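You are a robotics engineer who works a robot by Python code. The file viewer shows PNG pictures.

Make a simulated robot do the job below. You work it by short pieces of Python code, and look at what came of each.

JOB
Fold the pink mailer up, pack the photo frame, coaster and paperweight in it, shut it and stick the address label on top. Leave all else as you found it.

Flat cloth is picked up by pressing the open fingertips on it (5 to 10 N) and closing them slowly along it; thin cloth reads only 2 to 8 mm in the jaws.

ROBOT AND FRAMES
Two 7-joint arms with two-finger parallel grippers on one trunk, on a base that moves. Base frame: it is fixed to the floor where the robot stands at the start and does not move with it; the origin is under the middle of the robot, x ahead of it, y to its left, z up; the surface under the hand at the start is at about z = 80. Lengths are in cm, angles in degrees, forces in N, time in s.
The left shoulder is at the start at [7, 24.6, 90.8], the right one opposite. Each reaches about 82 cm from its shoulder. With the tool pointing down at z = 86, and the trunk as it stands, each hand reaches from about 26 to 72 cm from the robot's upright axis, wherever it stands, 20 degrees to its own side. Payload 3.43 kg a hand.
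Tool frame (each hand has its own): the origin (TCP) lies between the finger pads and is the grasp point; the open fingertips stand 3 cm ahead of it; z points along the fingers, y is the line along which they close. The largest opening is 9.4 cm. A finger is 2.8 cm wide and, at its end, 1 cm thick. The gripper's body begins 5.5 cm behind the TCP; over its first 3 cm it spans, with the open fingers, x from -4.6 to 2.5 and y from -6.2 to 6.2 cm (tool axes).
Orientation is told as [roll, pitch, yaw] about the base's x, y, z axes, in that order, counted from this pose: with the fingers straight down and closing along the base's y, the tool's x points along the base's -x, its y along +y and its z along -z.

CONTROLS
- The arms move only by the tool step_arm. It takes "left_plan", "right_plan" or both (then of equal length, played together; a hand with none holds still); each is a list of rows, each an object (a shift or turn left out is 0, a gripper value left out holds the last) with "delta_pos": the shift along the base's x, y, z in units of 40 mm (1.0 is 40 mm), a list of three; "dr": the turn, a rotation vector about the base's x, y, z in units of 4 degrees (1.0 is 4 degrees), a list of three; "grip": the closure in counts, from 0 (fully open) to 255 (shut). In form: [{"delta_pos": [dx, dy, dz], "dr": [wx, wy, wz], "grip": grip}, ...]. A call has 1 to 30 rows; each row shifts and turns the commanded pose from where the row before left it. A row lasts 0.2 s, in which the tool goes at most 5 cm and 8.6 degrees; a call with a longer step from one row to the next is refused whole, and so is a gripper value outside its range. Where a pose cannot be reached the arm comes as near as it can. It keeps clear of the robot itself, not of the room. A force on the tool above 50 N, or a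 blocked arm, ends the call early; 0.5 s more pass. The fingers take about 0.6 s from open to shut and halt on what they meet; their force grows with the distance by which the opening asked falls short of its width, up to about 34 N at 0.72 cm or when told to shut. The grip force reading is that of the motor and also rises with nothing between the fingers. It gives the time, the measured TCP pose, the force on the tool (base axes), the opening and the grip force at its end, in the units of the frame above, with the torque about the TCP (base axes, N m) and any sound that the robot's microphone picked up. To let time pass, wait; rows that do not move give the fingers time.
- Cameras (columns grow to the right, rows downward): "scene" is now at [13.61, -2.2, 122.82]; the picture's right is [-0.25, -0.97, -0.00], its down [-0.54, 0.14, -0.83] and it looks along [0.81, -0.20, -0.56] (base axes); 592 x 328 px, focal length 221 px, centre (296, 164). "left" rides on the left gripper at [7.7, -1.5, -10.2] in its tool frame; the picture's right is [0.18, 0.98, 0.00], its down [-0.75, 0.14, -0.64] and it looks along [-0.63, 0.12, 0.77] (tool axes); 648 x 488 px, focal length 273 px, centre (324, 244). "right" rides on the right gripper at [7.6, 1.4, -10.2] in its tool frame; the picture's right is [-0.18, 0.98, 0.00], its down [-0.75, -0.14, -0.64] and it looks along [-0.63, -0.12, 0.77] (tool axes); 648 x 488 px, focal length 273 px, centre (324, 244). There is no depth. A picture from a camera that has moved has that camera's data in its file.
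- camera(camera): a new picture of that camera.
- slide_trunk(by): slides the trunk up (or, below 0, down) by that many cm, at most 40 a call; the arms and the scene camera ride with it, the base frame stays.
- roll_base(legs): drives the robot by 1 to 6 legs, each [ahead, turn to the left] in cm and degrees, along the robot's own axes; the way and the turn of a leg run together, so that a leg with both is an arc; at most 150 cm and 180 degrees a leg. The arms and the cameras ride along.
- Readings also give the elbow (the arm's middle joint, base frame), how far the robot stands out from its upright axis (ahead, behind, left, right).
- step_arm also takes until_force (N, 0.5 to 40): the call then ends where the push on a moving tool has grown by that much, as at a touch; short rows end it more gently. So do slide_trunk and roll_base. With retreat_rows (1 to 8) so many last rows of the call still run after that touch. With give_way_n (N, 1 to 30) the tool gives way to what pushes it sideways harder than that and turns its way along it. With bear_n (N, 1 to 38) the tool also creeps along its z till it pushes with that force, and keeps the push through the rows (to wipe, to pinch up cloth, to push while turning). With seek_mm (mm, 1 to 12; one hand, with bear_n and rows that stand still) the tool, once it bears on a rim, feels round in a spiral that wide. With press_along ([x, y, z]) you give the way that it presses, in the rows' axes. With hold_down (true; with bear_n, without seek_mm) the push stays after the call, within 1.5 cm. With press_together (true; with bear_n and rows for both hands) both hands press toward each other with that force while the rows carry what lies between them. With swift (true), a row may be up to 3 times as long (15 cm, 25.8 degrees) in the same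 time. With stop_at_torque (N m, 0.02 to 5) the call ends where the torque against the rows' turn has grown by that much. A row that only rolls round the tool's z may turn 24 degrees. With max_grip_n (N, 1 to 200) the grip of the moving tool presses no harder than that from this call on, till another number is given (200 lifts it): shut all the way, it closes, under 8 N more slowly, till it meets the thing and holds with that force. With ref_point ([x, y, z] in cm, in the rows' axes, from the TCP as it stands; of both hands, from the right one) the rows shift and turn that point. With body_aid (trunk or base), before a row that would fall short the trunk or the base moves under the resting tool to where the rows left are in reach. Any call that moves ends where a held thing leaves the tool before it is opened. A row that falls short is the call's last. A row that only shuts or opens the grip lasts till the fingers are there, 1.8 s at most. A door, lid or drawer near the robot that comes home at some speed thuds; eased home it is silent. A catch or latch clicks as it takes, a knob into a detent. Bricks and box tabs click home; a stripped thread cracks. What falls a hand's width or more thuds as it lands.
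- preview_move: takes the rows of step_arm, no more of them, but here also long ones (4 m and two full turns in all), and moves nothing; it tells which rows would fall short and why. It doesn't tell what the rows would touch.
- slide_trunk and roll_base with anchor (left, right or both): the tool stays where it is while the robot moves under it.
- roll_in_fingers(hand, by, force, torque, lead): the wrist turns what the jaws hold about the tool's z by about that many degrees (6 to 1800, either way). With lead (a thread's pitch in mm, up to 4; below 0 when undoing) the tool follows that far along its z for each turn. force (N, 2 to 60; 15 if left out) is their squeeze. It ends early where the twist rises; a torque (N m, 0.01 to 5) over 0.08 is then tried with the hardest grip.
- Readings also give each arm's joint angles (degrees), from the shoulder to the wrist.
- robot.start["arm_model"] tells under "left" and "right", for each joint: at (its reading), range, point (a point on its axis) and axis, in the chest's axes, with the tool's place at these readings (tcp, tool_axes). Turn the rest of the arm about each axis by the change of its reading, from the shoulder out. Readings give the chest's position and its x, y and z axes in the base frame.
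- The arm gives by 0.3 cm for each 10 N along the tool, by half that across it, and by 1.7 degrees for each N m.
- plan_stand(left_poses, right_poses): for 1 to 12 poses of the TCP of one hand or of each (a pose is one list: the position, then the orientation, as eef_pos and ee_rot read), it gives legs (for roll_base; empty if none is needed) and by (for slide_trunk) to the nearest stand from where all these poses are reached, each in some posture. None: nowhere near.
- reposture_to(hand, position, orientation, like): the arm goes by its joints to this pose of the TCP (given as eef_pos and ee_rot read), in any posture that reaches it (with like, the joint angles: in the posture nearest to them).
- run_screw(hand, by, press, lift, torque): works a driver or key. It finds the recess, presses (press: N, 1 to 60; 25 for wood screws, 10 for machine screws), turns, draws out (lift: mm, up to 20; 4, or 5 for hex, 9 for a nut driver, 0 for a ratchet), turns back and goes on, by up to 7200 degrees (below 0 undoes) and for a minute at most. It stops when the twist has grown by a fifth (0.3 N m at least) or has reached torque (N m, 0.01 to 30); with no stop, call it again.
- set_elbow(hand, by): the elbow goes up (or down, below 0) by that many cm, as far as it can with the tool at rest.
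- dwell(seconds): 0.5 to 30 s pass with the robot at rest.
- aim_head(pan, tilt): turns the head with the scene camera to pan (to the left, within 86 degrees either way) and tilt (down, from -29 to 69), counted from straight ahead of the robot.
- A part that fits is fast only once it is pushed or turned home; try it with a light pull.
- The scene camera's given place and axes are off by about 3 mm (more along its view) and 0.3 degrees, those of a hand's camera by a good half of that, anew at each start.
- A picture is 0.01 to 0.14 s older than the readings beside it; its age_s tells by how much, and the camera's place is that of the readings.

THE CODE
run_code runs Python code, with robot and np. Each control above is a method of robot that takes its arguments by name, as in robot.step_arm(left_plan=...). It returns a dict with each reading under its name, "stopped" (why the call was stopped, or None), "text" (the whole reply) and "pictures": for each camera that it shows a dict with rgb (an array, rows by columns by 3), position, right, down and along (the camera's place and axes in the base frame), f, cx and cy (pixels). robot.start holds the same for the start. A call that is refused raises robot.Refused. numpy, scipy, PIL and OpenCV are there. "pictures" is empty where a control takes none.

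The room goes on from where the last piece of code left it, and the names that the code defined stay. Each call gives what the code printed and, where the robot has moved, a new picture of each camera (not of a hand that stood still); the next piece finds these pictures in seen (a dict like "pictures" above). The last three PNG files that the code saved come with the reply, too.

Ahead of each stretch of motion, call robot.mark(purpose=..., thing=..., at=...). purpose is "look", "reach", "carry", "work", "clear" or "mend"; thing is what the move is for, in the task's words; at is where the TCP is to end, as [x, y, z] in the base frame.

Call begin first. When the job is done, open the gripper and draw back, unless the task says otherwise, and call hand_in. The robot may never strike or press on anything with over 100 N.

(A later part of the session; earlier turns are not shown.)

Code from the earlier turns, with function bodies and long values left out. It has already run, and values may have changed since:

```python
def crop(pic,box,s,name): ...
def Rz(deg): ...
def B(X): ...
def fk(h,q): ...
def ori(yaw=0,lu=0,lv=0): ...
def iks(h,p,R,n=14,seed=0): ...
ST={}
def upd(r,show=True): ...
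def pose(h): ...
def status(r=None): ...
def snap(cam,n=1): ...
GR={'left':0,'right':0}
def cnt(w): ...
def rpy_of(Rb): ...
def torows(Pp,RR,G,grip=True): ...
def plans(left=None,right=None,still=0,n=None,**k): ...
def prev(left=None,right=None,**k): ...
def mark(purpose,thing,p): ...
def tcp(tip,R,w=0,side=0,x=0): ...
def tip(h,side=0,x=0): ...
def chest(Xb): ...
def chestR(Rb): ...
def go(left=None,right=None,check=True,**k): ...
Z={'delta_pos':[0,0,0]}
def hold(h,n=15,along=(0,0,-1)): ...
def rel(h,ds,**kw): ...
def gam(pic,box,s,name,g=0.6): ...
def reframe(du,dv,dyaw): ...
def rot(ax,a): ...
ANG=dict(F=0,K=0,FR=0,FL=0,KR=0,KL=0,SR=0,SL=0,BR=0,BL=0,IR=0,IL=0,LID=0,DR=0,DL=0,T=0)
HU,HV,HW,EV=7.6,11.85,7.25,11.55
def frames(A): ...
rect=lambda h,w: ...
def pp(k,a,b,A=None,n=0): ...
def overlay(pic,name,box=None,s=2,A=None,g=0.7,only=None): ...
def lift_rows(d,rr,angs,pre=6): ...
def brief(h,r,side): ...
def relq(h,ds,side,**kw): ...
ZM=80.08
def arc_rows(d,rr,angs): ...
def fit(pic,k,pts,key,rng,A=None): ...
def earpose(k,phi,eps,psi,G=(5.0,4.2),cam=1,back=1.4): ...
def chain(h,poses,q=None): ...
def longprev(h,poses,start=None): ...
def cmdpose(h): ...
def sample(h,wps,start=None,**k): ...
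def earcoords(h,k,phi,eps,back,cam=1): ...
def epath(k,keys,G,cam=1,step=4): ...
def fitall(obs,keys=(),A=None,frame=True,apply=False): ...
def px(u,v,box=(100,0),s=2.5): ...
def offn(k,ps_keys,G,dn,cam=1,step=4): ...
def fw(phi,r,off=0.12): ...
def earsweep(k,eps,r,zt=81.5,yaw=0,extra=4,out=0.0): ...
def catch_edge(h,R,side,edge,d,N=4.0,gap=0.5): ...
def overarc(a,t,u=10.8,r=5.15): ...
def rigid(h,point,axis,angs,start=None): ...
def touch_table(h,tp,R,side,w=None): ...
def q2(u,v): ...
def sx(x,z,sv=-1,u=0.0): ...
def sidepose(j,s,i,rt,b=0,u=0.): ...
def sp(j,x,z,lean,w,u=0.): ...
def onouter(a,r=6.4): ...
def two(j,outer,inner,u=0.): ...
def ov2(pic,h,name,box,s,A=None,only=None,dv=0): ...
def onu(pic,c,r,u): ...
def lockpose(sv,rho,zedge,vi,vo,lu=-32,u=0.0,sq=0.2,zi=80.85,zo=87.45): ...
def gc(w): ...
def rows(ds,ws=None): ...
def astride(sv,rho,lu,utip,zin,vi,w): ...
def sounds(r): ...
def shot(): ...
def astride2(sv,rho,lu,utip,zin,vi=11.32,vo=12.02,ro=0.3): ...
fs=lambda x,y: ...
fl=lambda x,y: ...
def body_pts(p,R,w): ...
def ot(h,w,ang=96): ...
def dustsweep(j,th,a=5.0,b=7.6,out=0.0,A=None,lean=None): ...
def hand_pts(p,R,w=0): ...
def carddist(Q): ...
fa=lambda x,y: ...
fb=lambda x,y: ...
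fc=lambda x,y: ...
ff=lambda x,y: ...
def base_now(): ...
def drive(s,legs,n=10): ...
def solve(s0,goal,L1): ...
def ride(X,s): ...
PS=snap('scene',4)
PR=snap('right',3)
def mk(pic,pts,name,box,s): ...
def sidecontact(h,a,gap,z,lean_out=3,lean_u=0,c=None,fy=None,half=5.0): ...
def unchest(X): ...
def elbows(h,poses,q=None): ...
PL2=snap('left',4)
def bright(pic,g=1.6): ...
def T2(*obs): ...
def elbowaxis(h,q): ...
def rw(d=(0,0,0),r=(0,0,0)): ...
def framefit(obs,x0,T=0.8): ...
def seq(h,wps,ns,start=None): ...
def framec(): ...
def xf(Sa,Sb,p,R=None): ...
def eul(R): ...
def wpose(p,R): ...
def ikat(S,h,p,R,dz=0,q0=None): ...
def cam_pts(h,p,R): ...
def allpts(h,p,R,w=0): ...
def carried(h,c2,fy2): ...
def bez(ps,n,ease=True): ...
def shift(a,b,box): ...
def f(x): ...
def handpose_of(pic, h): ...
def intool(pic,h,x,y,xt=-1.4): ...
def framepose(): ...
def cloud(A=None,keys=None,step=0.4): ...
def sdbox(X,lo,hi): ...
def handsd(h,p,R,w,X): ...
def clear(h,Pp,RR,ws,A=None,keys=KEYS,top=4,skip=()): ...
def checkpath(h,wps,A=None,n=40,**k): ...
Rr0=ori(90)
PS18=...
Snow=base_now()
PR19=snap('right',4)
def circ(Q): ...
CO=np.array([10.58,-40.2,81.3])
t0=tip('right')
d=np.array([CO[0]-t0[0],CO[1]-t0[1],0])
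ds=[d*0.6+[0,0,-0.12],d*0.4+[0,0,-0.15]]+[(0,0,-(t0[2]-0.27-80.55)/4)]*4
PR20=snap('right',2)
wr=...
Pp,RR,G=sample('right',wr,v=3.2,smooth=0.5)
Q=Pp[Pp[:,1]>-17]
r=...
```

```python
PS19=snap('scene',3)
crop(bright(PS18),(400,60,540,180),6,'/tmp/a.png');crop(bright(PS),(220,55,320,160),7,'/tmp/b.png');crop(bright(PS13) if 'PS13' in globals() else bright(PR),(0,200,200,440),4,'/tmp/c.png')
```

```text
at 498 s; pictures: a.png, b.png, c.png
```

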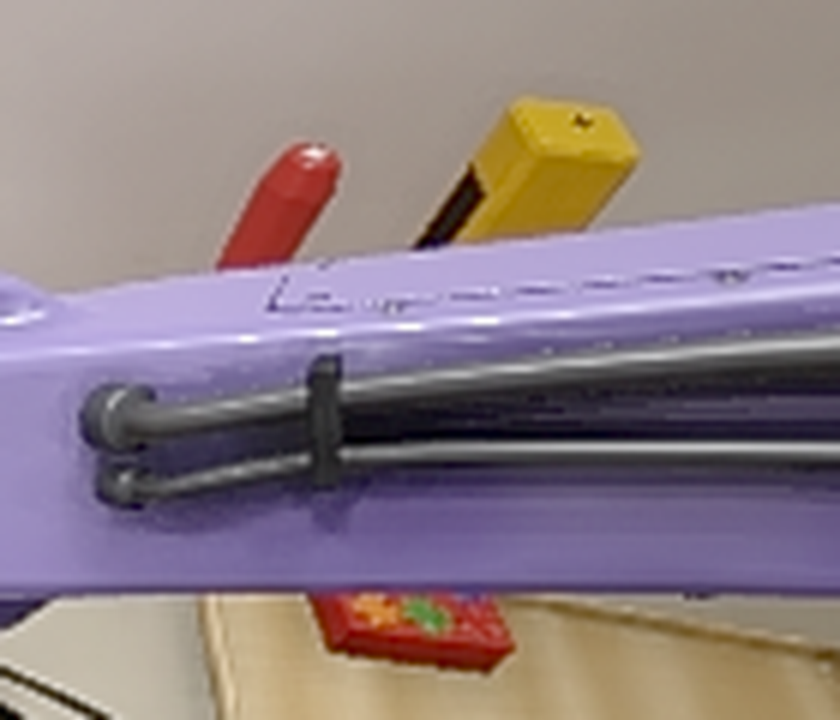

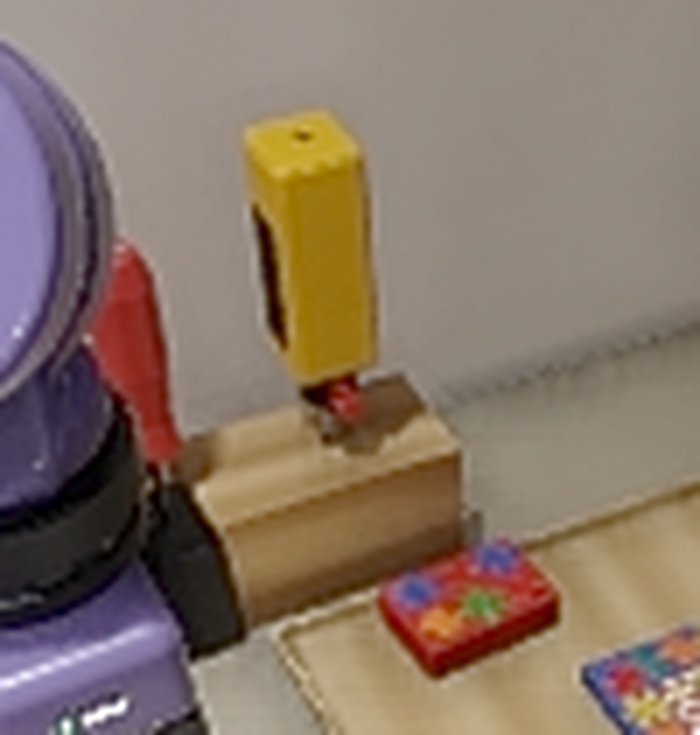

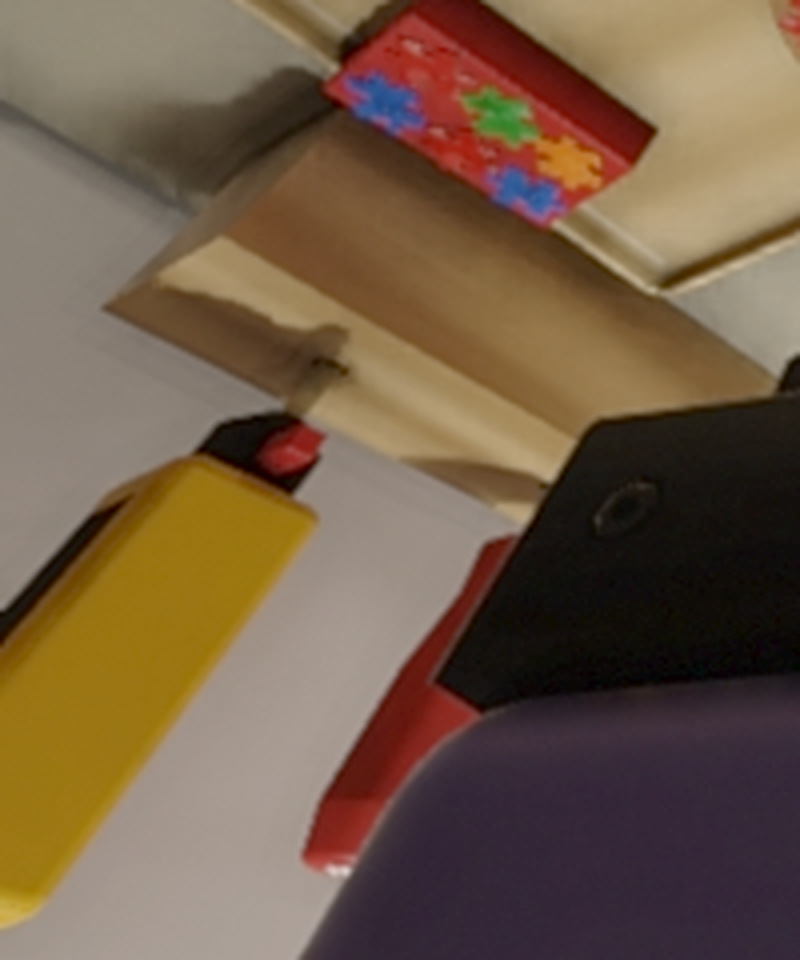

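```python
print('yellow top dot',T2((PS18,400+583/6,60+121/6),(PS,220+303/7,55+135/7)))
print('yellow top front-right',T2((PS18,400+638/6,60+155/6),(PS,220+362/7,55+155/7)))
print('yellow top front-left',T2((PS18,400+533/6,60+152/6),(PS,220+283/7,55+178/7),(PR,35/4,200+905/4)))
print('yellow bottom front-left',T2((PS,220+302/7,55+385/7),(PR,316/4,200+515/4)))
print('yellow bottom front-right',T2((PS,220+375/7,55+362/7),(PR,195/4,200+457/4)))
print('red button',T2((PS,220+350/7,55+405/7),(PR,280/4,200+457/4)))
print('block top front-right',T2((PS,220+461/7,55+447/7),(PR,220/4,200+238/4)))
print('block top back-right',T2((PS,220+403/7,55+375/7),(PR,105/4,200+306/4)))
print('red top',T2((PS18,400+315/6,60+150/6),(PS,220+120/7,55+245/7)))
print('PW NR top',T2((PL2,110+770/2.5,563/2.5),(PR19,45,95)) )
crop(bright(PR19),(0,60,200,260),5,'/tmp/a.png')
```

```text
yellow top dot (array([ 32.94, -39.45, 102.55]), [[-0.0, -0.9], [0.5, 0.7]])
yellow top front-right (array([ 31.28, -41.32, 102.16]), [[-0.0, -0.6], [0.3, 0.4]])
yellow top front-left (array([ 31.44, -37.9 , 101.73]), [[0.5, -1.1], [0.2, 0.9], [0.2, -0.4]])
yellow bottom front-left (array([ 32.24, -37.67,  91.38]), [[-0.0, 0.2], [-0.5, 0.3]])
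yellow bottom front-right (array([ 32.29, -41.27,  91.46]), [[-0.1, 0.4], [-1.3, 0.6]])
red button (array([ 31.36, -39.65,  90.54]), [[0.1, -0.6], [2.0, -0.9]])
block top front-right (array([ 31.  , -44.89,  86.35]), [[-0.0, 0.1], [-0.4, 0.2]])
block top back-right (array([ 37.64, -44.42,  86.34]), [[-0.0, 0.2], [-0.7, 0.3]])
red top (array([ 35.06, -31.45,  98.46]), [[-0.0, -0.5], [0.3, 0.4]])
PW NR top (array([ 23.65, -47.12,  82.1 ]), [[-0.2, -0.2], [-0.4, 0.1]])
at 498 s; pictures: a.png
```

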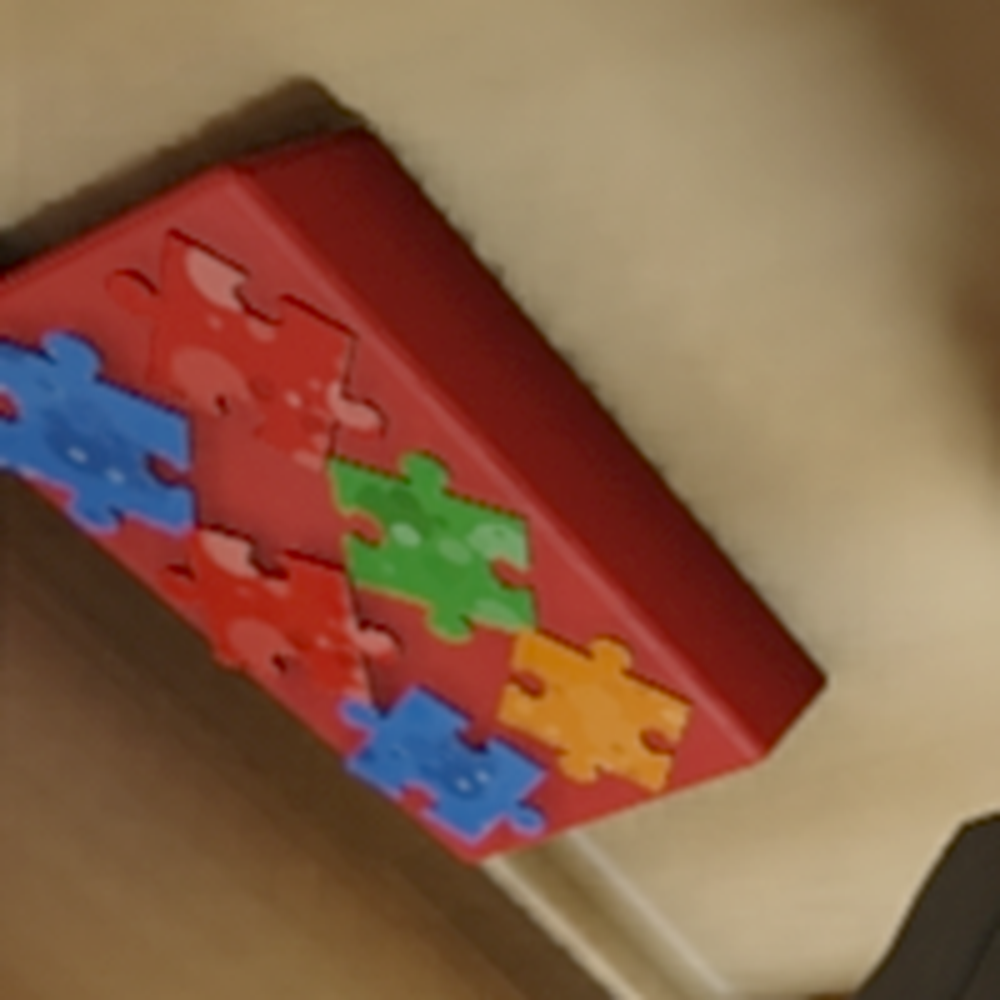

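```python
Rp=Rz(8.5)@ori(0,lu=-12);Rq=Rz(90)@ori(0,lu=-12)
PW=np.array([25.25,-43.1,81.0]);pp_=tcp(PW,Rp);pq=tcp([-0.8,6.1,80.8],Rq)
clear('right',[pq,pq+[0,0,4],pq+[0,0,8]],[Rq]*3,[8.4]*3)
pr,Rr=pose('right')
Rm=Rz(60)@ori(0,lu=-4)
wr=[(pr+[0,0,0.05],Rr,9.41),(pr+[-0.1,0,2.0],Rr,9.41),(np.array([-0.6,-3,92.3]),Rr,9.2),(np.array([-0.5,-14,94]),Rz(80)@ori(0),9.0),(np.array([2.0,-27,94]),Rm,9.0),(np.array([17,-40.5,92]),Rz(20)@ori(0,lu=-11),9.0),(pp_+[-0.8,-0.1,4.0],Rp,9.0)]
checkpath('right',wr);elbows('right',[w[:2] for w in wr]+[(pp_,Rp)]);elbows('right',[(pq,Rq)])
print(robot.preview_move(**plans(right=wr[1:],v=3.8,smooth=0.5))['text'])
mark('clear','coaster',np.array([-0.6,-3,92.3]))
r=upd(robot.step_arm(right_plan=[{'delta_pos':[0,0,0],'grip':0}]));GR['right']=0
```

```text
right [(('f+', 'F'), (0.81, 0)), (('body', 'F'), (1.3, 0)), (('body', 'DL'), (2.05, 0)), (('body', 'LID'), (2.36, 0))]
right [(('body', 'DR'), (0.51, 20)), (('f+', 'F'), (0.89, 9)), (('f-', 'K'), (1.38, 7)), (('f-', 'LID'), (1.53, 7))]
right [-0.2 -2.  84.6] [125.  19.  55. 104. -38. -76.  17.] 0.0 elbow [ -5.  -32.6 116.5] wrist [ -0.2  -2.  103.6]
right [-0.3 -2.  86.5] [127.  20.  56. 104. -35. -79.  17.] 0.0 elbow [ -5.5 -33.  117.3] wrist [ -0.3  -2.  105.5]
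right [-0.6 -3.  92.3] [133.  22.  59. 104. -27. -86.  18.] 0.0 elbow [ -7.1 -34.8 119.6] wrist [ -0.6  -3.  111.3]
right [ -0.5 -14.   94. ] [145.  42.  50. 119. -28. -90.  24.] 0.0 elbow [-10.4 -45.4 119.5] wrist [ -0.5 -14.  113. ]
right [  2. -27.  94.] [ 158.   72.   38.  126.  -34. -107.   38.] 0.0 elbow [-15.6 -57.  110.7] wrist [  1.3 -28.1 113. ]
right [ 17.  -40.5  92. ] [ 154.   77.   32.   99.  -49. -100.   45.] 0.0 elbow [-15.7 -58.  107.8] wrist [ 13.6 -41.7 110.7]
right [ 23.8 -43.3  87.9] [138.  67.  34.  81. -50. -85.  40.] 0.0 elbow [-11.7 -54.6 109.7] wrist [ 19.9 -43.9 106.5]
right [ 24.6 -43.2  83.9] [132.  65.  34.  80. -52. -77.  37.] 0.0 elbow [-10.6 -53.9 108.9] wrist [ 20.7 -43.8 102.5]
right [-0.8  5.5 83.7] [119.  14.  60.  98. -45. -64.  16.] 0.0 elbow [ -4.1 -29.6 114.4] wrist [ -0.8   1.5 102.3]
every row is in reach
t 498.9 stopped: None
  left p [-7.59 20.16 95.  ] z [ 0.   -0.13 -0.99] x [ 0.    0.99 -0.13] F [-0.5  0.5 -0.4] w 0.0 g 24.4 q [141, 48, 50, 110, -24, -94, -34]
  right p [-0.18 -2.02 84.53] z [ 0. -0. -1.] x [ 0. -1.  0.] F [ 0.4  0.2 -0.4] w 9.39 g 0.1 q [125, 19, 56, 104, -38, -76, 17]
  > left_mean force: [-0.32, -0.17, -0.14]
  > right_mean force: [0.14, -0.15, 0.62]
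  > right joints allow a turn about the tool's z of: [190.0, -240.0]
  > stops so far: 1, the hardest at 63 N
at 499 s; pictures: scene, right
```

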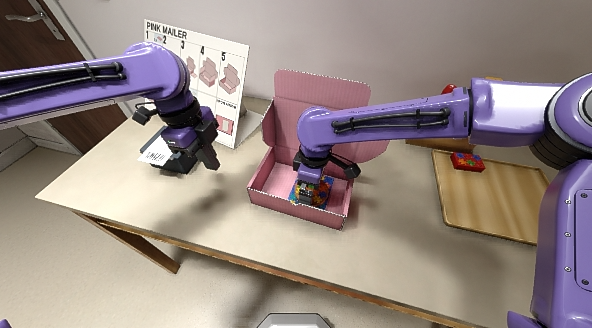

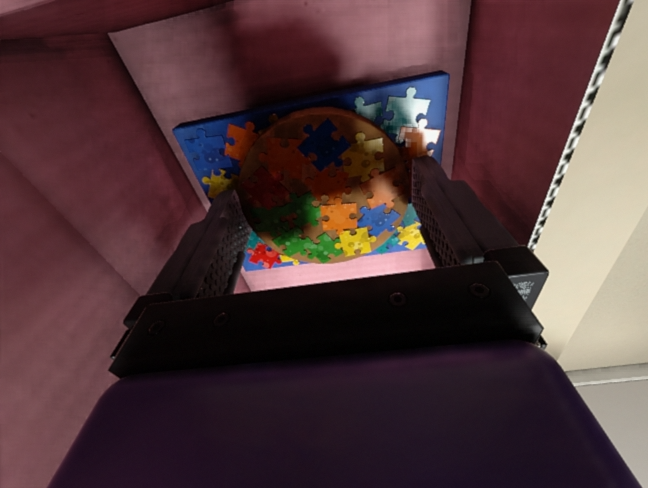

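```python
wr=[(pr+[-0.1,0,2.0],Rr,9.41),(np.array([-0.6,-2.8,92.3]),Rr,9.2),(np.array([-1.8,-14,94]),Rz(85)@ori(0),9.0),(np.array([1.0,-27,94]),Rz(65)@ori(0,lu=-4),9.0),(np.array([17,-40.5,92]),Rz(20)@ori(0,lu=-11),9.0),(pp_+[-0.8,-0.1,4.0],Rp,9.0)]
Pp,RR,G=sample('right',wr,v=3.8,smooth=0.5);clear('right',Pp,RR,9.41*(1-G/255));print(len(Pp))
mark('reach','paperweight',pp_)
r=go(right=wr,v=3.8,smooth=0.5)
print(B(ST['right_elbow']))
PR22=snap('right',3)
pwc=[np.array(x) for x in[(22.52,-39.84,82.2),(23.6,-47.09,82.2),(28.35,-46.31,82.2),(27.13,-39.05,82.2)]]
mk(bright(PR22),pwc,'/tmp/r.png',(170,60,490,300),3.5)
```

```text
right [(('f+', 'F'), (0.88, 1)), (('f-', 'K'), (1.37, 0)), (('f-', 'LID'), (1.53, 0)), (('body', 'DR'), (1.63, 7))]
19
t 503.0 stopped: None
  left p [-7.58 20.14 95.  ] z [ 0.   -0.13 -0.99] x [ 0.    0.99 -0.13] F [-0.5 -0.2  0.7] w 0.0 g 24.5 q [141, 48, 50, 110, -25, -93, -34]
  right p [ 23.97 -43.35  88.  ] z [ 0.2   0.03 -0.98] x [-0.97 -0.15 -0.2 ] F [1.  0.3 0.6] w 8.94 g 0.0 q [134, 68, 40, 81, -52, -87, 42]
  > right joints allow a turn about the tool's z of: [190.0, -220.0]
  > stops so far: 1, the hardest at 63 N
[-11.76 -54.78 108.82]
at 503 s; pictures: scene, right, r.png
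```

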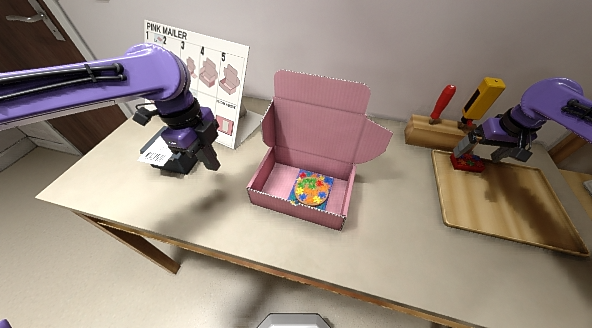

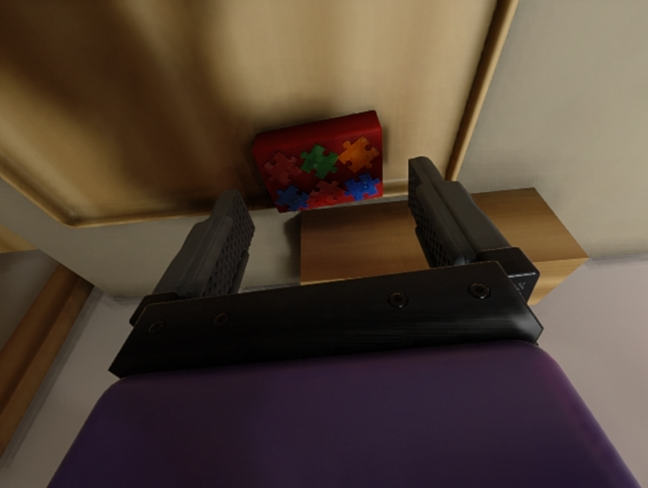

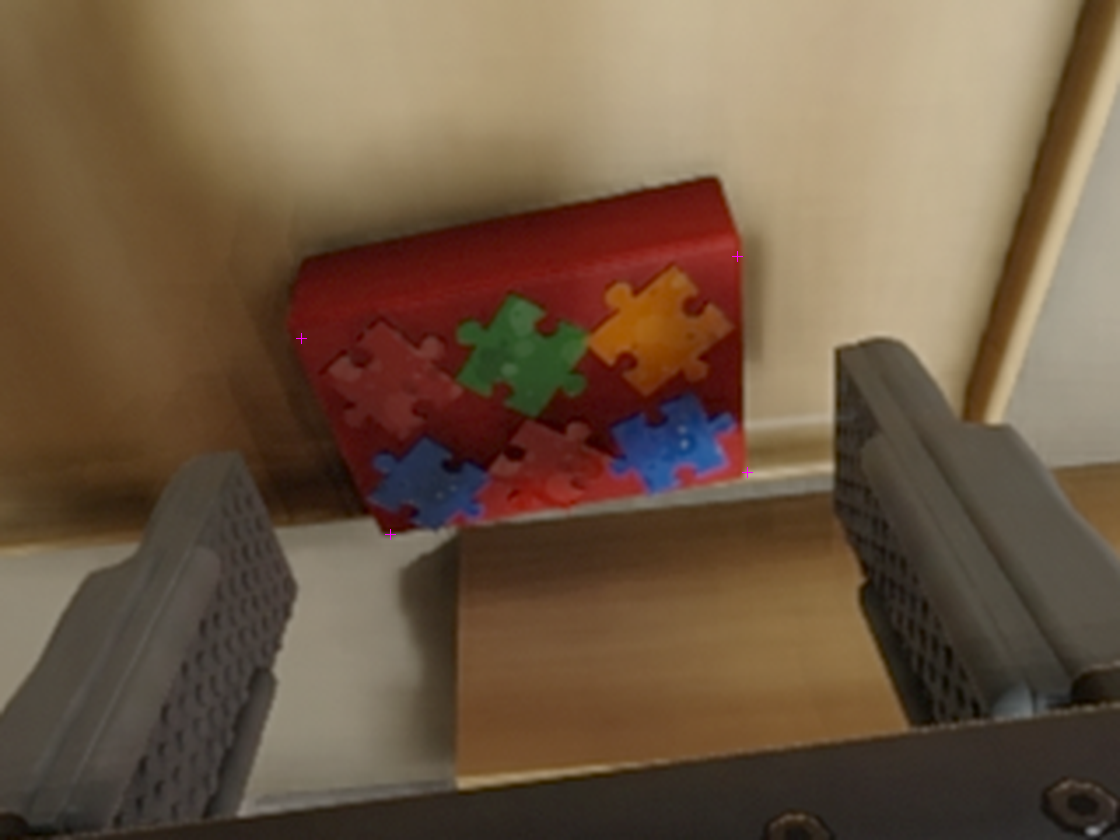

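```python
r=go(right=[(pp_,Rp)],n=4,until_force=5)
if not r['stopped']:
    r=upd(robot.step_arm(right_plan=[{'delta_pos':[0,0,0],'grip':255}]+[{'delta_pos':[0,0,0]}]*2,max_grip_n=20));GR['right']=255
    print(tip('right'))
    PR23=snap('right',2)
    if 6.5<ST['right_gripper_width']<7.9:
        mark('carry','paperweight',pq)
        r=upd(robot.step_arm(right_plan=rows([(-0.15,0,0.7),(-0.5,0,1.5),(-1.2,0.2,2.0)])))
        PR24=snap('right',2);print(shift(PR23,PR24,(275,185,385,255)))
        crop(bright(PR24),(180,80,480,300),3,'/tmp/r.png')
```

```text
t 505.1 stopped: None
  left p [-7.57 20.14 94.99] z [ 0.   -0.13 -0.99] x [ 0.    0.99 -0.13] F [ 0.4 -0.7 -0.1] w 0.0 g 24.5 q [141, 48, 50, 110, -25, -93, -34]
  right p [ 24.58 -43.24  83.82] z [ 0.2   0.03 -0.98] x [-0.97 -0.14 -0.21] F [ 0.   0.3 -0.3] w 8.94 g 0.0 q [129, 67, 39, 80, -54, -79, 39]
  > right joints allow a turn about the tool's z of: [200.0, -210.0]
  > stops so far: 1, the hardest at 63 N
t 506.6 stopped: None
  left p [-7.57 20.14 94.99] z [ 0.   -0.13 -0.99] x [ 0.    0.99 -0.13] F [0.6 1.1 0.5] w 0.0 g 25.0 q [141, 48, 50, 110, -25, -93, -34]
  right p [ 24.63 -43.28  83.85] z [ 0.2   0.03 -0.98] x [-0.97 -0.14 -0.21] F [ 0.6 -0.  -0.2] w 7.42 g 20.0 q [129, 67, 39, 80, -54, -79, 39]
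  > left_mean force: [0.02, 0.17, 0.18]
  > right_mean force: [-0.03, 0.16, 0.06]
  > right joints allow a turn about the tool's z of: [200.0, -210.0]
  > stops so far: 1, the hardest at 63 N
[ 25.24 -43.18  80.91]
t 507.7 stopped: None
  left p [-7.56 20.14 94.98] z [ 0.   -0.13 -0.99] x [ 0.    0.99 -0.13] F [-0.1 -1.1 -0.7] w 0.0 g 24.0 q [141, 48, 50, 110, -25, -93, -34]
  right p [ 22.75 -42.85  88.22] z [ 0.21  0.03 -0.98] x [-0.97 -0.14 -0.21] F [-0.1 -0.7 -0.6] w 7.42 g 19.8 q [138, 70, 38, 85, -53, -87, 44]
  > right joints allow a turn about the tool's z of: [200.0, -220.0]
  > stops so far: 1, the hardest at 63 N
(array([-0.06, -0.11], dtype=float32), 0.97)
at 508 s; pictures: scene, right, r.png
```

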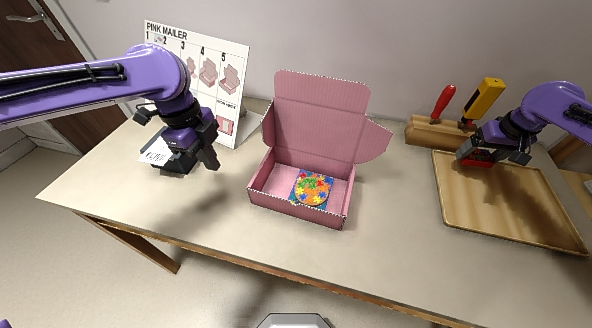

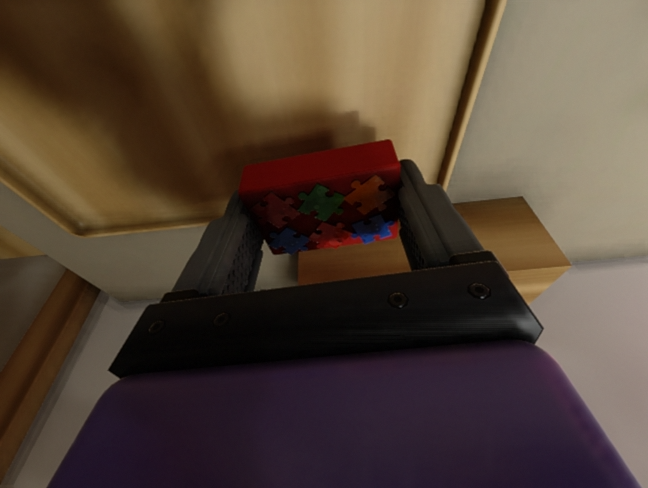

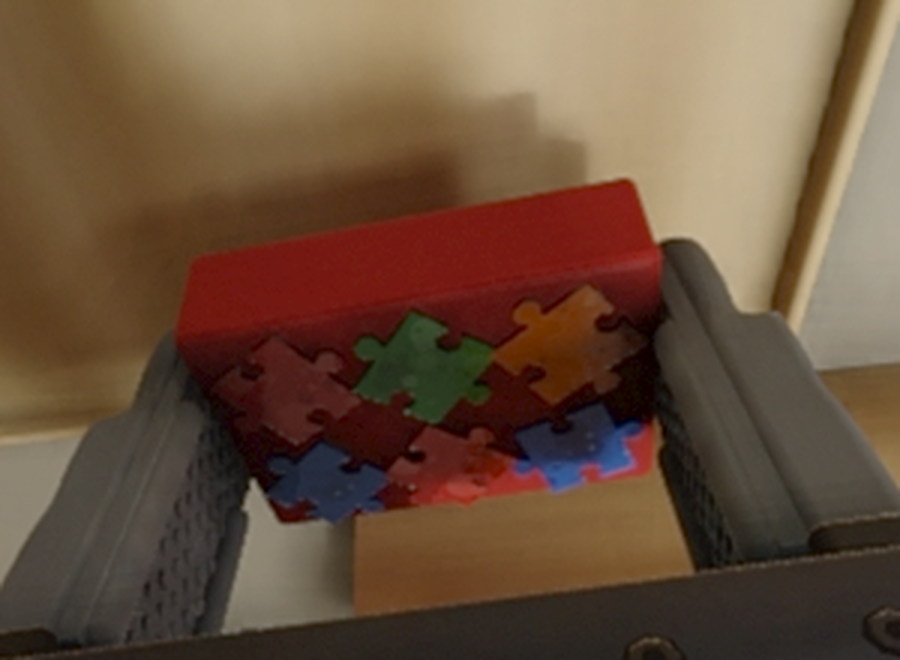

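```python
Ry=lambda y:Rz(y)@ori(0,lu=-12)
pq=tcp([-0.3,6.3,80.8],Rq)
wr=[(np.array([14,-39,92.5]),Ry(25)),(np.array([1.0,-26.5,94]),Ry(65)),(np.array([-1.6,-14,94]),Ry(85)),(np.array([-0.8,2,93.2]),Rq),(pq+[-0.1,-0.1,6.0],Rq),(pq+[0,0,1.5],Rq)]
Pp,RR,G=sample('right',wr,v=3.5,smooth=0.5);clear('right',Pp,RR,[7.5]*len(Pp));print(len(Pp))
r=go(right=wr,v=3.5,smooth=0.5)
if not r['stopped']:
    r=upd(robot.step_arm(right_plan=rows([(0,0,-0.3)]*7),until_force=4));print(tip('right'))
```

```text
right [(('f+', 'F'), (1.77, 19)), (('body', 'DL'), (1.8, 20)), (('body', 'LID'), (1.93, 20)), (('body', 'DR'), (2.09, 11))]
21
t 512.2 stopped: None
  left p [-7.57 20.15 94.99] z [ 0.   -0.13 -0.99] x [ 0.    0.99 -0.13] F [ 0.5  0.2 -0.4] w 0.0 g 24.0 q [141, 48, 50, 110, -25, -94, -34]
  right p [-0.36  5.61 85.18] z [ 0.    0.21 -0.98] x [ 0.   -0.98 -0.21] F [ 0.6 -0.   0.8] w 7.42 g 19.9 q [120, 15, 61, 97, -43, -66, 16]
  > right joints allow a turn about the tool's z of: [200.0, -210.0]
  > stops so far: 1, the hardest at 63 N
t 514.1 stopped: stopped in row 7 (right hand): the force on the tool changed by as much as was asked; the commanded pose now lies on the row's line, as far along as the tool got
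  left p [-7.58 20.15 94.99] z [ 0.   -0.13 -0.99] x [ 0.    0.99 -0.13] F [-0.3 -0.3 -0.3] w 0.0 g 24.0 q [141, 48, 50, 110, -24, -94, -34]
  right p [-0.24  5.69 83.64] z [ 0.    0.21 -0.98] x [ 0.   -0.98 -0.21] F [0.1 0.3 1.2] w 7.42 g 19.4 q [118, 15, 60, 97, -46, -65, 16]
  > right joints allow a turn about the tool's z of: [200.0, -210.0]
  > stops so far: 1, the hardest at 63 N
  > stopped in row 7 (right hand): the force on the tool changed by as much as was asked; the commanded pose now lies on the row's line, as far along as the tool got
[-0.24  6.32 80.71]
at 514 s; pictures: scene, right
```

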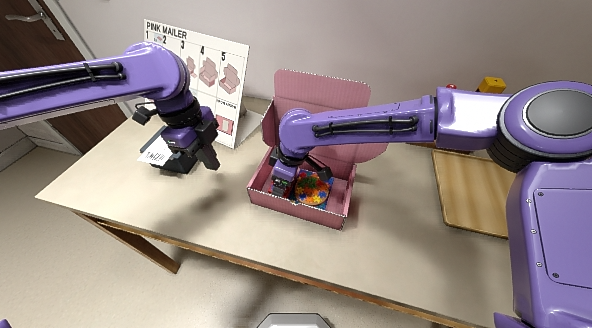

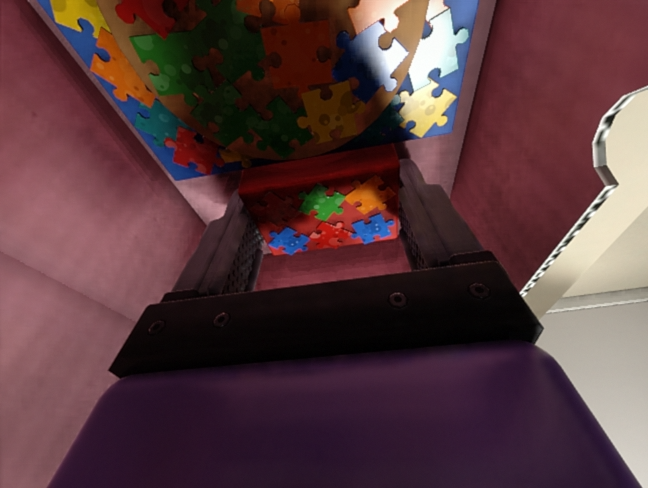

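```python
print(HU,HV,HW,ZM)
def tuckpose(phi,tau,a=4.8,v=-1.0,lean=None,w=0.2,pinch=True,press=0.0):
    """far finger's inner tip edge on the tuck's outer face"""
    o,e1,e2,n=frames({**ANG,'LID':phi,'T':tau})['T']
    ab=phi+tau-(90-ANG['K']);lean=ab if lean is None else lean
    R=ori(90,lu=-lean)
    c=o+a*e1+v*e2-(0.11-press)*n
    return c-R@np.array([0,-w/2,3.0]),R
print(tuckpose(0,0),ori(90)[:,1])
Ra=ori(-90,lv=25)
anch=np.array([-3.6,12.1,87.5])-Ra@np.array([-0.7,0,3.0]);print(anch)
seqR=[dustsweep('R',t) for t in(0,45,90,120,142)]+[tuckpose(0,0),tuckpose(0,30),tuckpose(0,58),tuckpose(3,85,lean=60,w=3.5),tuckpose(10,105,lean=62,w=3.5),tuckpose(40,105,lean=66,w=3.5),tuckpose(72,103,lean=70,w=3.5)]
for dz in(0,10,17):
    print('dz',dz);q=np.array(ST['right_joint angles'])
    for p,R in [(np.array([-1,-8,96.]),ori(60)),(np.array([5,-20,104.]),ori(10,lv=-10))]+seqR:
        q,e1,e2,E=ikat(Snow,'right',p,R,dz,q);print('  ',p.round(1),q.round(0),round(e1,1),round(e2,1),'E',E.round(0))
    q,e1,e2,E=ikat(Snow,'left',anch,Ra,dz);print('  L',q.round(0),round(e1,1),E.round(0))
for t in(0,30,60,90,120,142):
    p,R=dustsweep('R',t);clear('right',[p],[R],[0],{'DR':t},top=3)
for phi in(0,20,40,60,75,92): clear('left',[anch],[Ra],[5],{'LID':phi,'T':105,'DL':82 if phi<30 else 88},keys=['LID','DL','T'],top=3)
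```

```text
7.6 11.85 7.25 80.08
(array([  8.92,  -1.  , 110.  ]), array([[-0.  , -1.  , -0.04],
       [-1.  ,  0.  ,  0.  ],
       [ 0.  ,  0.04, -1.  ]])) [-1.  0.  0.]
[-3.6  14.   89.92]
dz 0
   [-1. -8. 96.] [146.  28.  51. 110. -20. -87.  41.] 0.0 0.0 E [-11. -39. 123.]
   [  5. -20. 104.] [168.  42.  30. 107.  -9. -93.  69.] 0.0 0.0 E [-17. -49. 123.]
   [ 10.  -16.5  97.7] [152.  38.  31.  98.  -8. -82.  68.] 0.0 0.0 E [-12. -45. 121.]
   [  5.9 -16.1  97.7] [161.  46.  29. 113. -17. -70.  69.] 0.0 0.0 E [-15. -49. 121.]
   [  2.6 -13.   97.5] [170.  40.  27. 127. -35. -51.  80.] 0.0 0.0 E [-18. -48. 124.]
   [  2.  -10.1  97.2] [170.  30.  32. 130. -48. -45.  96.] 0.0 0.0 E [-19. -44. 127.]
   [ 2.6 -8.1 96.8] [170.  20.  33. 129. -57. -41. 106.] 0.0 0.0 E [-20. -39. 129.]
   [  8.9  -1.  110. ] [ 132.    8.   65.   55.    2. -129.   17.] 0.0 0.0 E [ -8. -28. 120.]
   [  5.   -1.  109.1] [ 142.   18.   70.   90.  -36. -105.   26.] 0.0 0.0 E [-10. -34. 123.]
   [  2.1  -1.  106.6] [ 148.   16.   67.  113.  -62. -100.   48.] 0.0 0.0 E [-13. -34. 125.]
   [ -0.5  -1.  102.7] [ 149.   12.   65.  120.  -66. -100.   60.] 0.0 0.0 E [-14. -31. 126.]
   [ -2.   -1.  100.2] [ 150.    8.   64.  123.  -67. -100.   66.] 0.0 0.0 E [-15. -30. 126.]
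   [-7.6 -1.  95. ] [ 153.   -6.   65.  128.  -63. -101.   83.] 0.0 0.0 E [-19. -24. 127.]
   [-10.1  -1.   87.2] [ 149.  -23.   62.  127.  -64. -103.  101.] 0.0 0.0 E [-21. -16. 123.]
  L [125.  44.  56. 104. -22. -78. -44.] 0.0 [-33.  37. 113.]
dz 10
   [-1. -8. 96.] [137.  25.  46. 115. -35. -71.  41.] 0.0 0.0 E [ -8. -37. 130.]
   [  5. -20. 104.] [162.  44.  24. 117. -23. -75.  64.] 0.0 0.0 E [-15. -49. 132.]
   [ 10.  -16.5  97.7] [143.  39.  28. 103. -19. -66.  62.] 0.0 0.0 E [ -9. -44. 129.]
   [  5.9 -16.1  97.7] [151.  45.  24. 118. -29. -52.  64.] 0.0 0.0 E [-12. -48. 129.]
   [  2.6 -13.   97.5] [163.  26.  17. 132. -45. -23.  74.] 0.0 0.0 E [-16. -42. 136.]
   [  2.  -10.1  97.2] [168.   0.  18. 134. -43.  -6.  81.] 0.0 0.0 E [-22. -30. 139.]
   [ 2.6 -8.1 96.8] [163.   2.  25. 133. -94. -20. 139.] 0.0 0.0 E [-20. -30. 139.]
   [  8.9  -1.  110. ] [ 158.  -23.   -0.   87. -164.   79.   82.] 1.1 15.8 E [-22. -19. 135.]
   [  5.   -1.  109.1] [ 170.  -23.   12.  102. -164.   47.   96.] 2.8 15.5 E [-27. -20. 137.]
   [  2.1  -1.  106.6] [170. -12.  43. 119. -63. -55.  46.] 0.0 0.0 E [-26. -24. 139.]
   [ -0.5  -1.  102.7] [170. -19.  47. 123. -69. -57.  63.] 0.0 0.0 E [-27. -20. 138.]
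   [ -2.   -1.  100.2] [168. -23.  49. 125. -72. -61.  72.] 0.0 0.0 E [-27. -18. 136.]
   [-7.6 -1.  95. ] [148. -23.  57. 126. -71. -93.  96.] 0.0 0.0 E [-20. -16. 132.]
   [-10.1  -1.   87.2] [ 113.  -23.   51.  119.  -70. -131.  121.] 0.0 0.0 E [-11. -13. 120.]
  L [114.  43.  53. 104. -34. -65. -50.] 0.0 [-31.  37. 119.]
dz 17
   [-1. -8. 96.] [130.  22.  42. 115. -46. -60.  42.] 0.0 0.0 E [ -6. -35. 135.]
   [  5. -20. 104.] [155.  43.  21. 120. -33. -62.  62.] 0.0 0.0 E [-13. -48. 137.]
   [ 10.  -16.5  97.7] [134.  38.  27. 104. -27. -56.  59.] 0.0 0.0 E [ -7. -43. 133.]
   [  5.9 -16.1  97.7] [142.  43.  22. 118. -37. -40.  60.] 0.0 0.0 E [ -9. -46. 134.]
   [  2.6 -13.   97.5] [143.  41.  25. 132. -88. -32. 108.] 0.0 0.0 E [ -9. -45. 135.]
   [  2.  -10.1  97.2] [ 137.   33.   34.  133. -106.  -45.  137.] 0.0 0.0 E [ -7. -41. 135.]
   [ 2.6 -8.1 96.8] [ 133.   26.   37.  132. -110.  -54.  150.] 0.0 0.0 E [ -6. -37. 135.]
   [  8.9  -1.  110. ] [ 108.   21.   81.   78.  -33. -113.   21.] 0.0 0.0 E [ -2. -32. 127.]
   [  5.   -1.  109.1] [ 113.   25.   79.  106.  -64. -105.   42.] 0.0 0.0 E [ -3. -34. 129.]
   [  2.1  -1.  106.6] [ 117.   16.   67.  120.  -84. -115.   72.] 0.0 0.0 E [ -4. -30. 131.]
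   [ -0.5  -1.  102.7] [ 116.    8.   61.  122.  -85. -119.   85.] 0.0 0.0 E [ -4. -26. 130.]
   [ -2.   -1.  100.2] [ 115.    3.   58.  122.  -85. -121.   93.] 0.0 0.0 E [ -5. -24. 129.]
   [-7.6 -1.  95. ] [ 113.  -15.   52.  120.  -77. -126.  112.] 0.0 0.0 E [ -9. -16. 128.]
   [-10.1  -1.   87.2] [  96.  -23.   43.  109.  -76. -138.  126.] 0.0 0.0 E [-10. -13. 119.]
  L [105.  41.  52. 101. -40. -57. -55.] 0.0 [-29.  37. 123.]
right [(('f-', 'DR'), (0.0, 0)), (('f+', 'DR'), (0.01, 0)), (('body', 'T'), (1.51, 0))]
right [(('f+', 'DR'), (-0.27, 0)), (('f-', 'DR'), (0.17, 0)), (('body', 'T'), (2.11, 0))]
right [(('f+', 'DR'), (-0.27, 0)), (('f-', 'DR'), (0.47, 0)), (('body', 'T'), (1.23, 0))]
right [(('f+', 'DR'), (0.07, 0)), (('f-', 'DR'), (0.95, 0)), (('body', 'T'), (3.06, 0))]
right [(('f+', 'DR'), (-0.11, 0)), (('f-', 'DR'), (0.49, 0)), (('f-', 'LID'), (3.54, 0))]
right [(('f+', 'DR'), (-0.19, 0)), (('f-', 'DR'), (0.2, 0)), (('f-', 'LID'), (2.73, 0))]
left [(('body', 'DL'), (0.33, 0)), (('f+', 'DL'), (2.74, 0)), (('body', 'T'), (3.36, 0))]
left [(('body', 'DL'), (0.33, 0)), (('f+', 'DL'), (1.13, 0)), (('body', 'T'), (2.29, 0))]
left [(('f+', 'DL'), (0.59, 0)), (('body', 'DL'), (1.13, 0)), (('body', 'LID'), (1.21, 0))]
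left [(('f+', 'DL'), (0.46, 0)), (('f-', 'DL'), (0.76, 0)), (('body', 'LID'), (1.92, 0))]
left [(('f+', 'DL'), (0.53, 0)), (('f-', 'DL'), (0.63, 0)), (('f-', 'T'), (1.13, 0))]
left [(('f-', 'LID'), (0.66, 0)), (('f-', 'DL'), (0.67, 0)), (('f+', 'LID'), (0.68, 0))]
at 514 s; pictures: none, as the robot has not moved
```

```python
pr,Rr=pose('right');pl,Rl=pose('left')
p0,R0_=dustsweep('R',0,out=0.7)
wr=[(pr+[0,0,0.1],Rr,8.5),(pr+[-0.15,-0.2,3.0],Rr,8.5),(np.array([-0.9,3.8,92.8]),Rr,7),(np.array([-2.8,-8,97.5]),Rz(55)@ori(0,lu=-6)@np.eye(3),2),
    (tcp([0.5,-19.5,97.5],ori(15,lu=0,lv=-14)),ori(15,lu=0,lv=-14),0),(tcp([8.5,-19.8,96.3],R0_),R0_,0),(tcp([11,-18.3,95.4],R0_),R0_,0),(p0,R0_,0)]
GRs=dict(GR);GR['right']=int(cnt(8.5))
checkpath('right',wr,n=60)
wl=[(anch+[0,1.2,2.4],Ra,5)]
checkpath('left',wl);GR.update(GRs)
elbows('right',[w[:2] for w in wr])
vt=-3.0
sq=[tuckpose(0,0,v=vt),tuckpose(0,45,v=vt),tuckpose(-2,88,v=vt),tuckpose(10,110,v=vt,lean=65,w=5.5),tuckpose(40,110,v=vt,lean=50,w=5.5),tuckpose(70,104,v=vt,lean=48,w=5.5)]
elbows('right',sq,q=[150,30,40,100,-10,-90,40])
```

```text
right [(('f+', 'DR'), (0.7, 60)), (('f-', 'DR'), (0.7, 60)), (('f+', 'F'), (1.25, 3)), (('body', 'T'), (1.51, 60))]
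left [(('body', 'DL'), (1.53, 40)), (('f+', 'DL'), (2.82, 40)), (('f+', 'SL'), (2.83, 40)), (('f-', 'SL'), (2.83, 40))]
right [-0.2  5.7 83.7] [118.  14.  61.  97. -45. -65.  16.] 0.0 elbow [ -3.8 -29.6 113.9] wrist [ -0.3   1.7 102.3]
right [-0.4  5.5 86.6] [121.  15.  62.  97. -42. -68.  16.] 0.0 elbow [ -4.4 -30.3 115.1] wrist [ -0.4   1.5 105.2]
right [-0.9  3.8 92.8] [127.  19.  65.  99. -34. -76.  17.] 0.0 elbow [ -5.7 -32.8 117.7] wrist [ -0.9  -0.2 111.4]
right [-2.8 -8.  97.5] [151.  32.  52. 116. -23. -82.  48.] 0.0 elbow [-12.2 -41.4 123.4] wrist [ -3.9  -9.6 116.4]
right [  0.5 -20.2 100.4] [170.  55.  32. 121. -18. -88.  71.] 0.0 elbow [-17.4 -53.2 119. ] wrist [  0.5 -24.8 118.8]
right [  8.8 -20.6  99.2] [156.  47.  31. 102. -11. -89.  72.] 0.0 elbow [-13.4 -49.1 119.9] wrist [ 10.4 -25.5 117.5]
right [ 11.3 -19.1  98.3] [150.  43.  33.  96. -11. -88.  70.] 0.0 elbow [-11.5 -46.8 119.8] wrist [ 12.9 -24.  116.6]
right [ 10.7 -16.5  97.7] [148.  40.  35.  96. -11. -85.  71.] 0.0 elbow [-10.9 -45.3 120.3] wrist [ 12.3 -21.4 116. ]
right [  8.9  -3.  110. ] [ 138.   10.   56.   60.    6. -123.   10.] 0.0 elbow [ -9.7 -29.5 122.2] wrist [  9.7  -3.  129. ]
right [  3.3  -3.  108. ] [152.  20.  63. 107. -50. -94.  32.] 0.0 elbow [-13.9 -36.1 125.8] wrist [ -9.5  -3.  122. ]
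right [  1.3  -3.  103.1] [ 158.    1.   54.  128.  -80. -104.   79.] 0.0 elbow [-18.6 -27.8 127.9] wrist [-17.5  -3.  105.2]
right [-2.2 -3.  98.8] [153.   7.  60. 129. -70. -98.  71.] 0.0 elbow [-16.  -29.6 126.9] wrist [-19.4  -3.  106.8]
right [-7.9 -3.  95. ] [150.   8.  67. 130. -59. -94.  70.] 0.0 elbow [-14.9 -29.6 126.3] wrist [-22.4  -3.  107.2]
right [-10.7  -3.   88.3] [146.  -2.  65. 132. -64. -90.  80.] 0.0 elbow [-14.7 -24.5 124.8] wrist [-24.8  -3.  101. ]
at 514 s; pictures: none, as the robot has not moved
```

```python
mark('clear','paperweight',np.array([-0.9,3.8,92.8]))
r=upd(robot.step_arm(right_plan=[{'delta_pos':[0,0,0],'grip':gc(8.5)}],max_grip_n=200),False);GR['right']=gc(8.5)
print(ST['right_gripper_width'])
PRin=snap('right',2)
mark('reach','right dust flap of the mailer',p0)
pl_=plans(right=wr[1:],v=3.8,w=7.5,smooth=0.5);N=len(pl_['right_plan']);print(N)
lp=plans(left=wl,n=8)['left_plan'];lp=[Z]*(N-8)+lp
t=robot.preview_move(left_plan=lp,right_plan=pl_['right_plan'])['text'];print(t)
if 'every row is in reach' in t:
    r=upd(robot.step_arm(left_plan=lp,right_plan=pl_['right_plan']));GR['right']=255;GR['left']=gc(5)
    PL25=snap('left',3);PR25=snap('right',3);PS25=snap('scene',4)
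    overlay(bright(PL25),'/tmp/l.png',(150,60,600,330),2.6);overlay(bright(PR25),'/tmp/r.png',(100,0,648,330),2);overlay(bright(PS25),'/tmp/s.png',(200,60,440,250),4.5)
```

```text
8.51
17
every row is in reach
t 518.7 stopped: None
  left p [-3.54 15.1  92.49] z [-0.   -0.42 -0.91] x [-0.    0.91 -0.42] F [ 0.2 -0.9 -0.5] w 5.0 g 0.1 q [128, 44, 56, 102, -18, -82, -44]
  right p [ 10.63 -16.53  97.74] z [-0.09  0.26 -0.96] x [-1.   -0.01  0.09] F [-0.2  0.  -0.1] w 0.0 g 26.4 q [140, 47, 49, 96, -18, -92, 80]
  > left joints allow a turn about the tool's z of: [180.0, -270.0]
  > right joints allow a turn about the tool's z of: [150.0, -310.0]
  > stops so far: 1, the hardest at 63 N
at 519 s; pictures: scene, right, left, l.png, r.png, s.png
```

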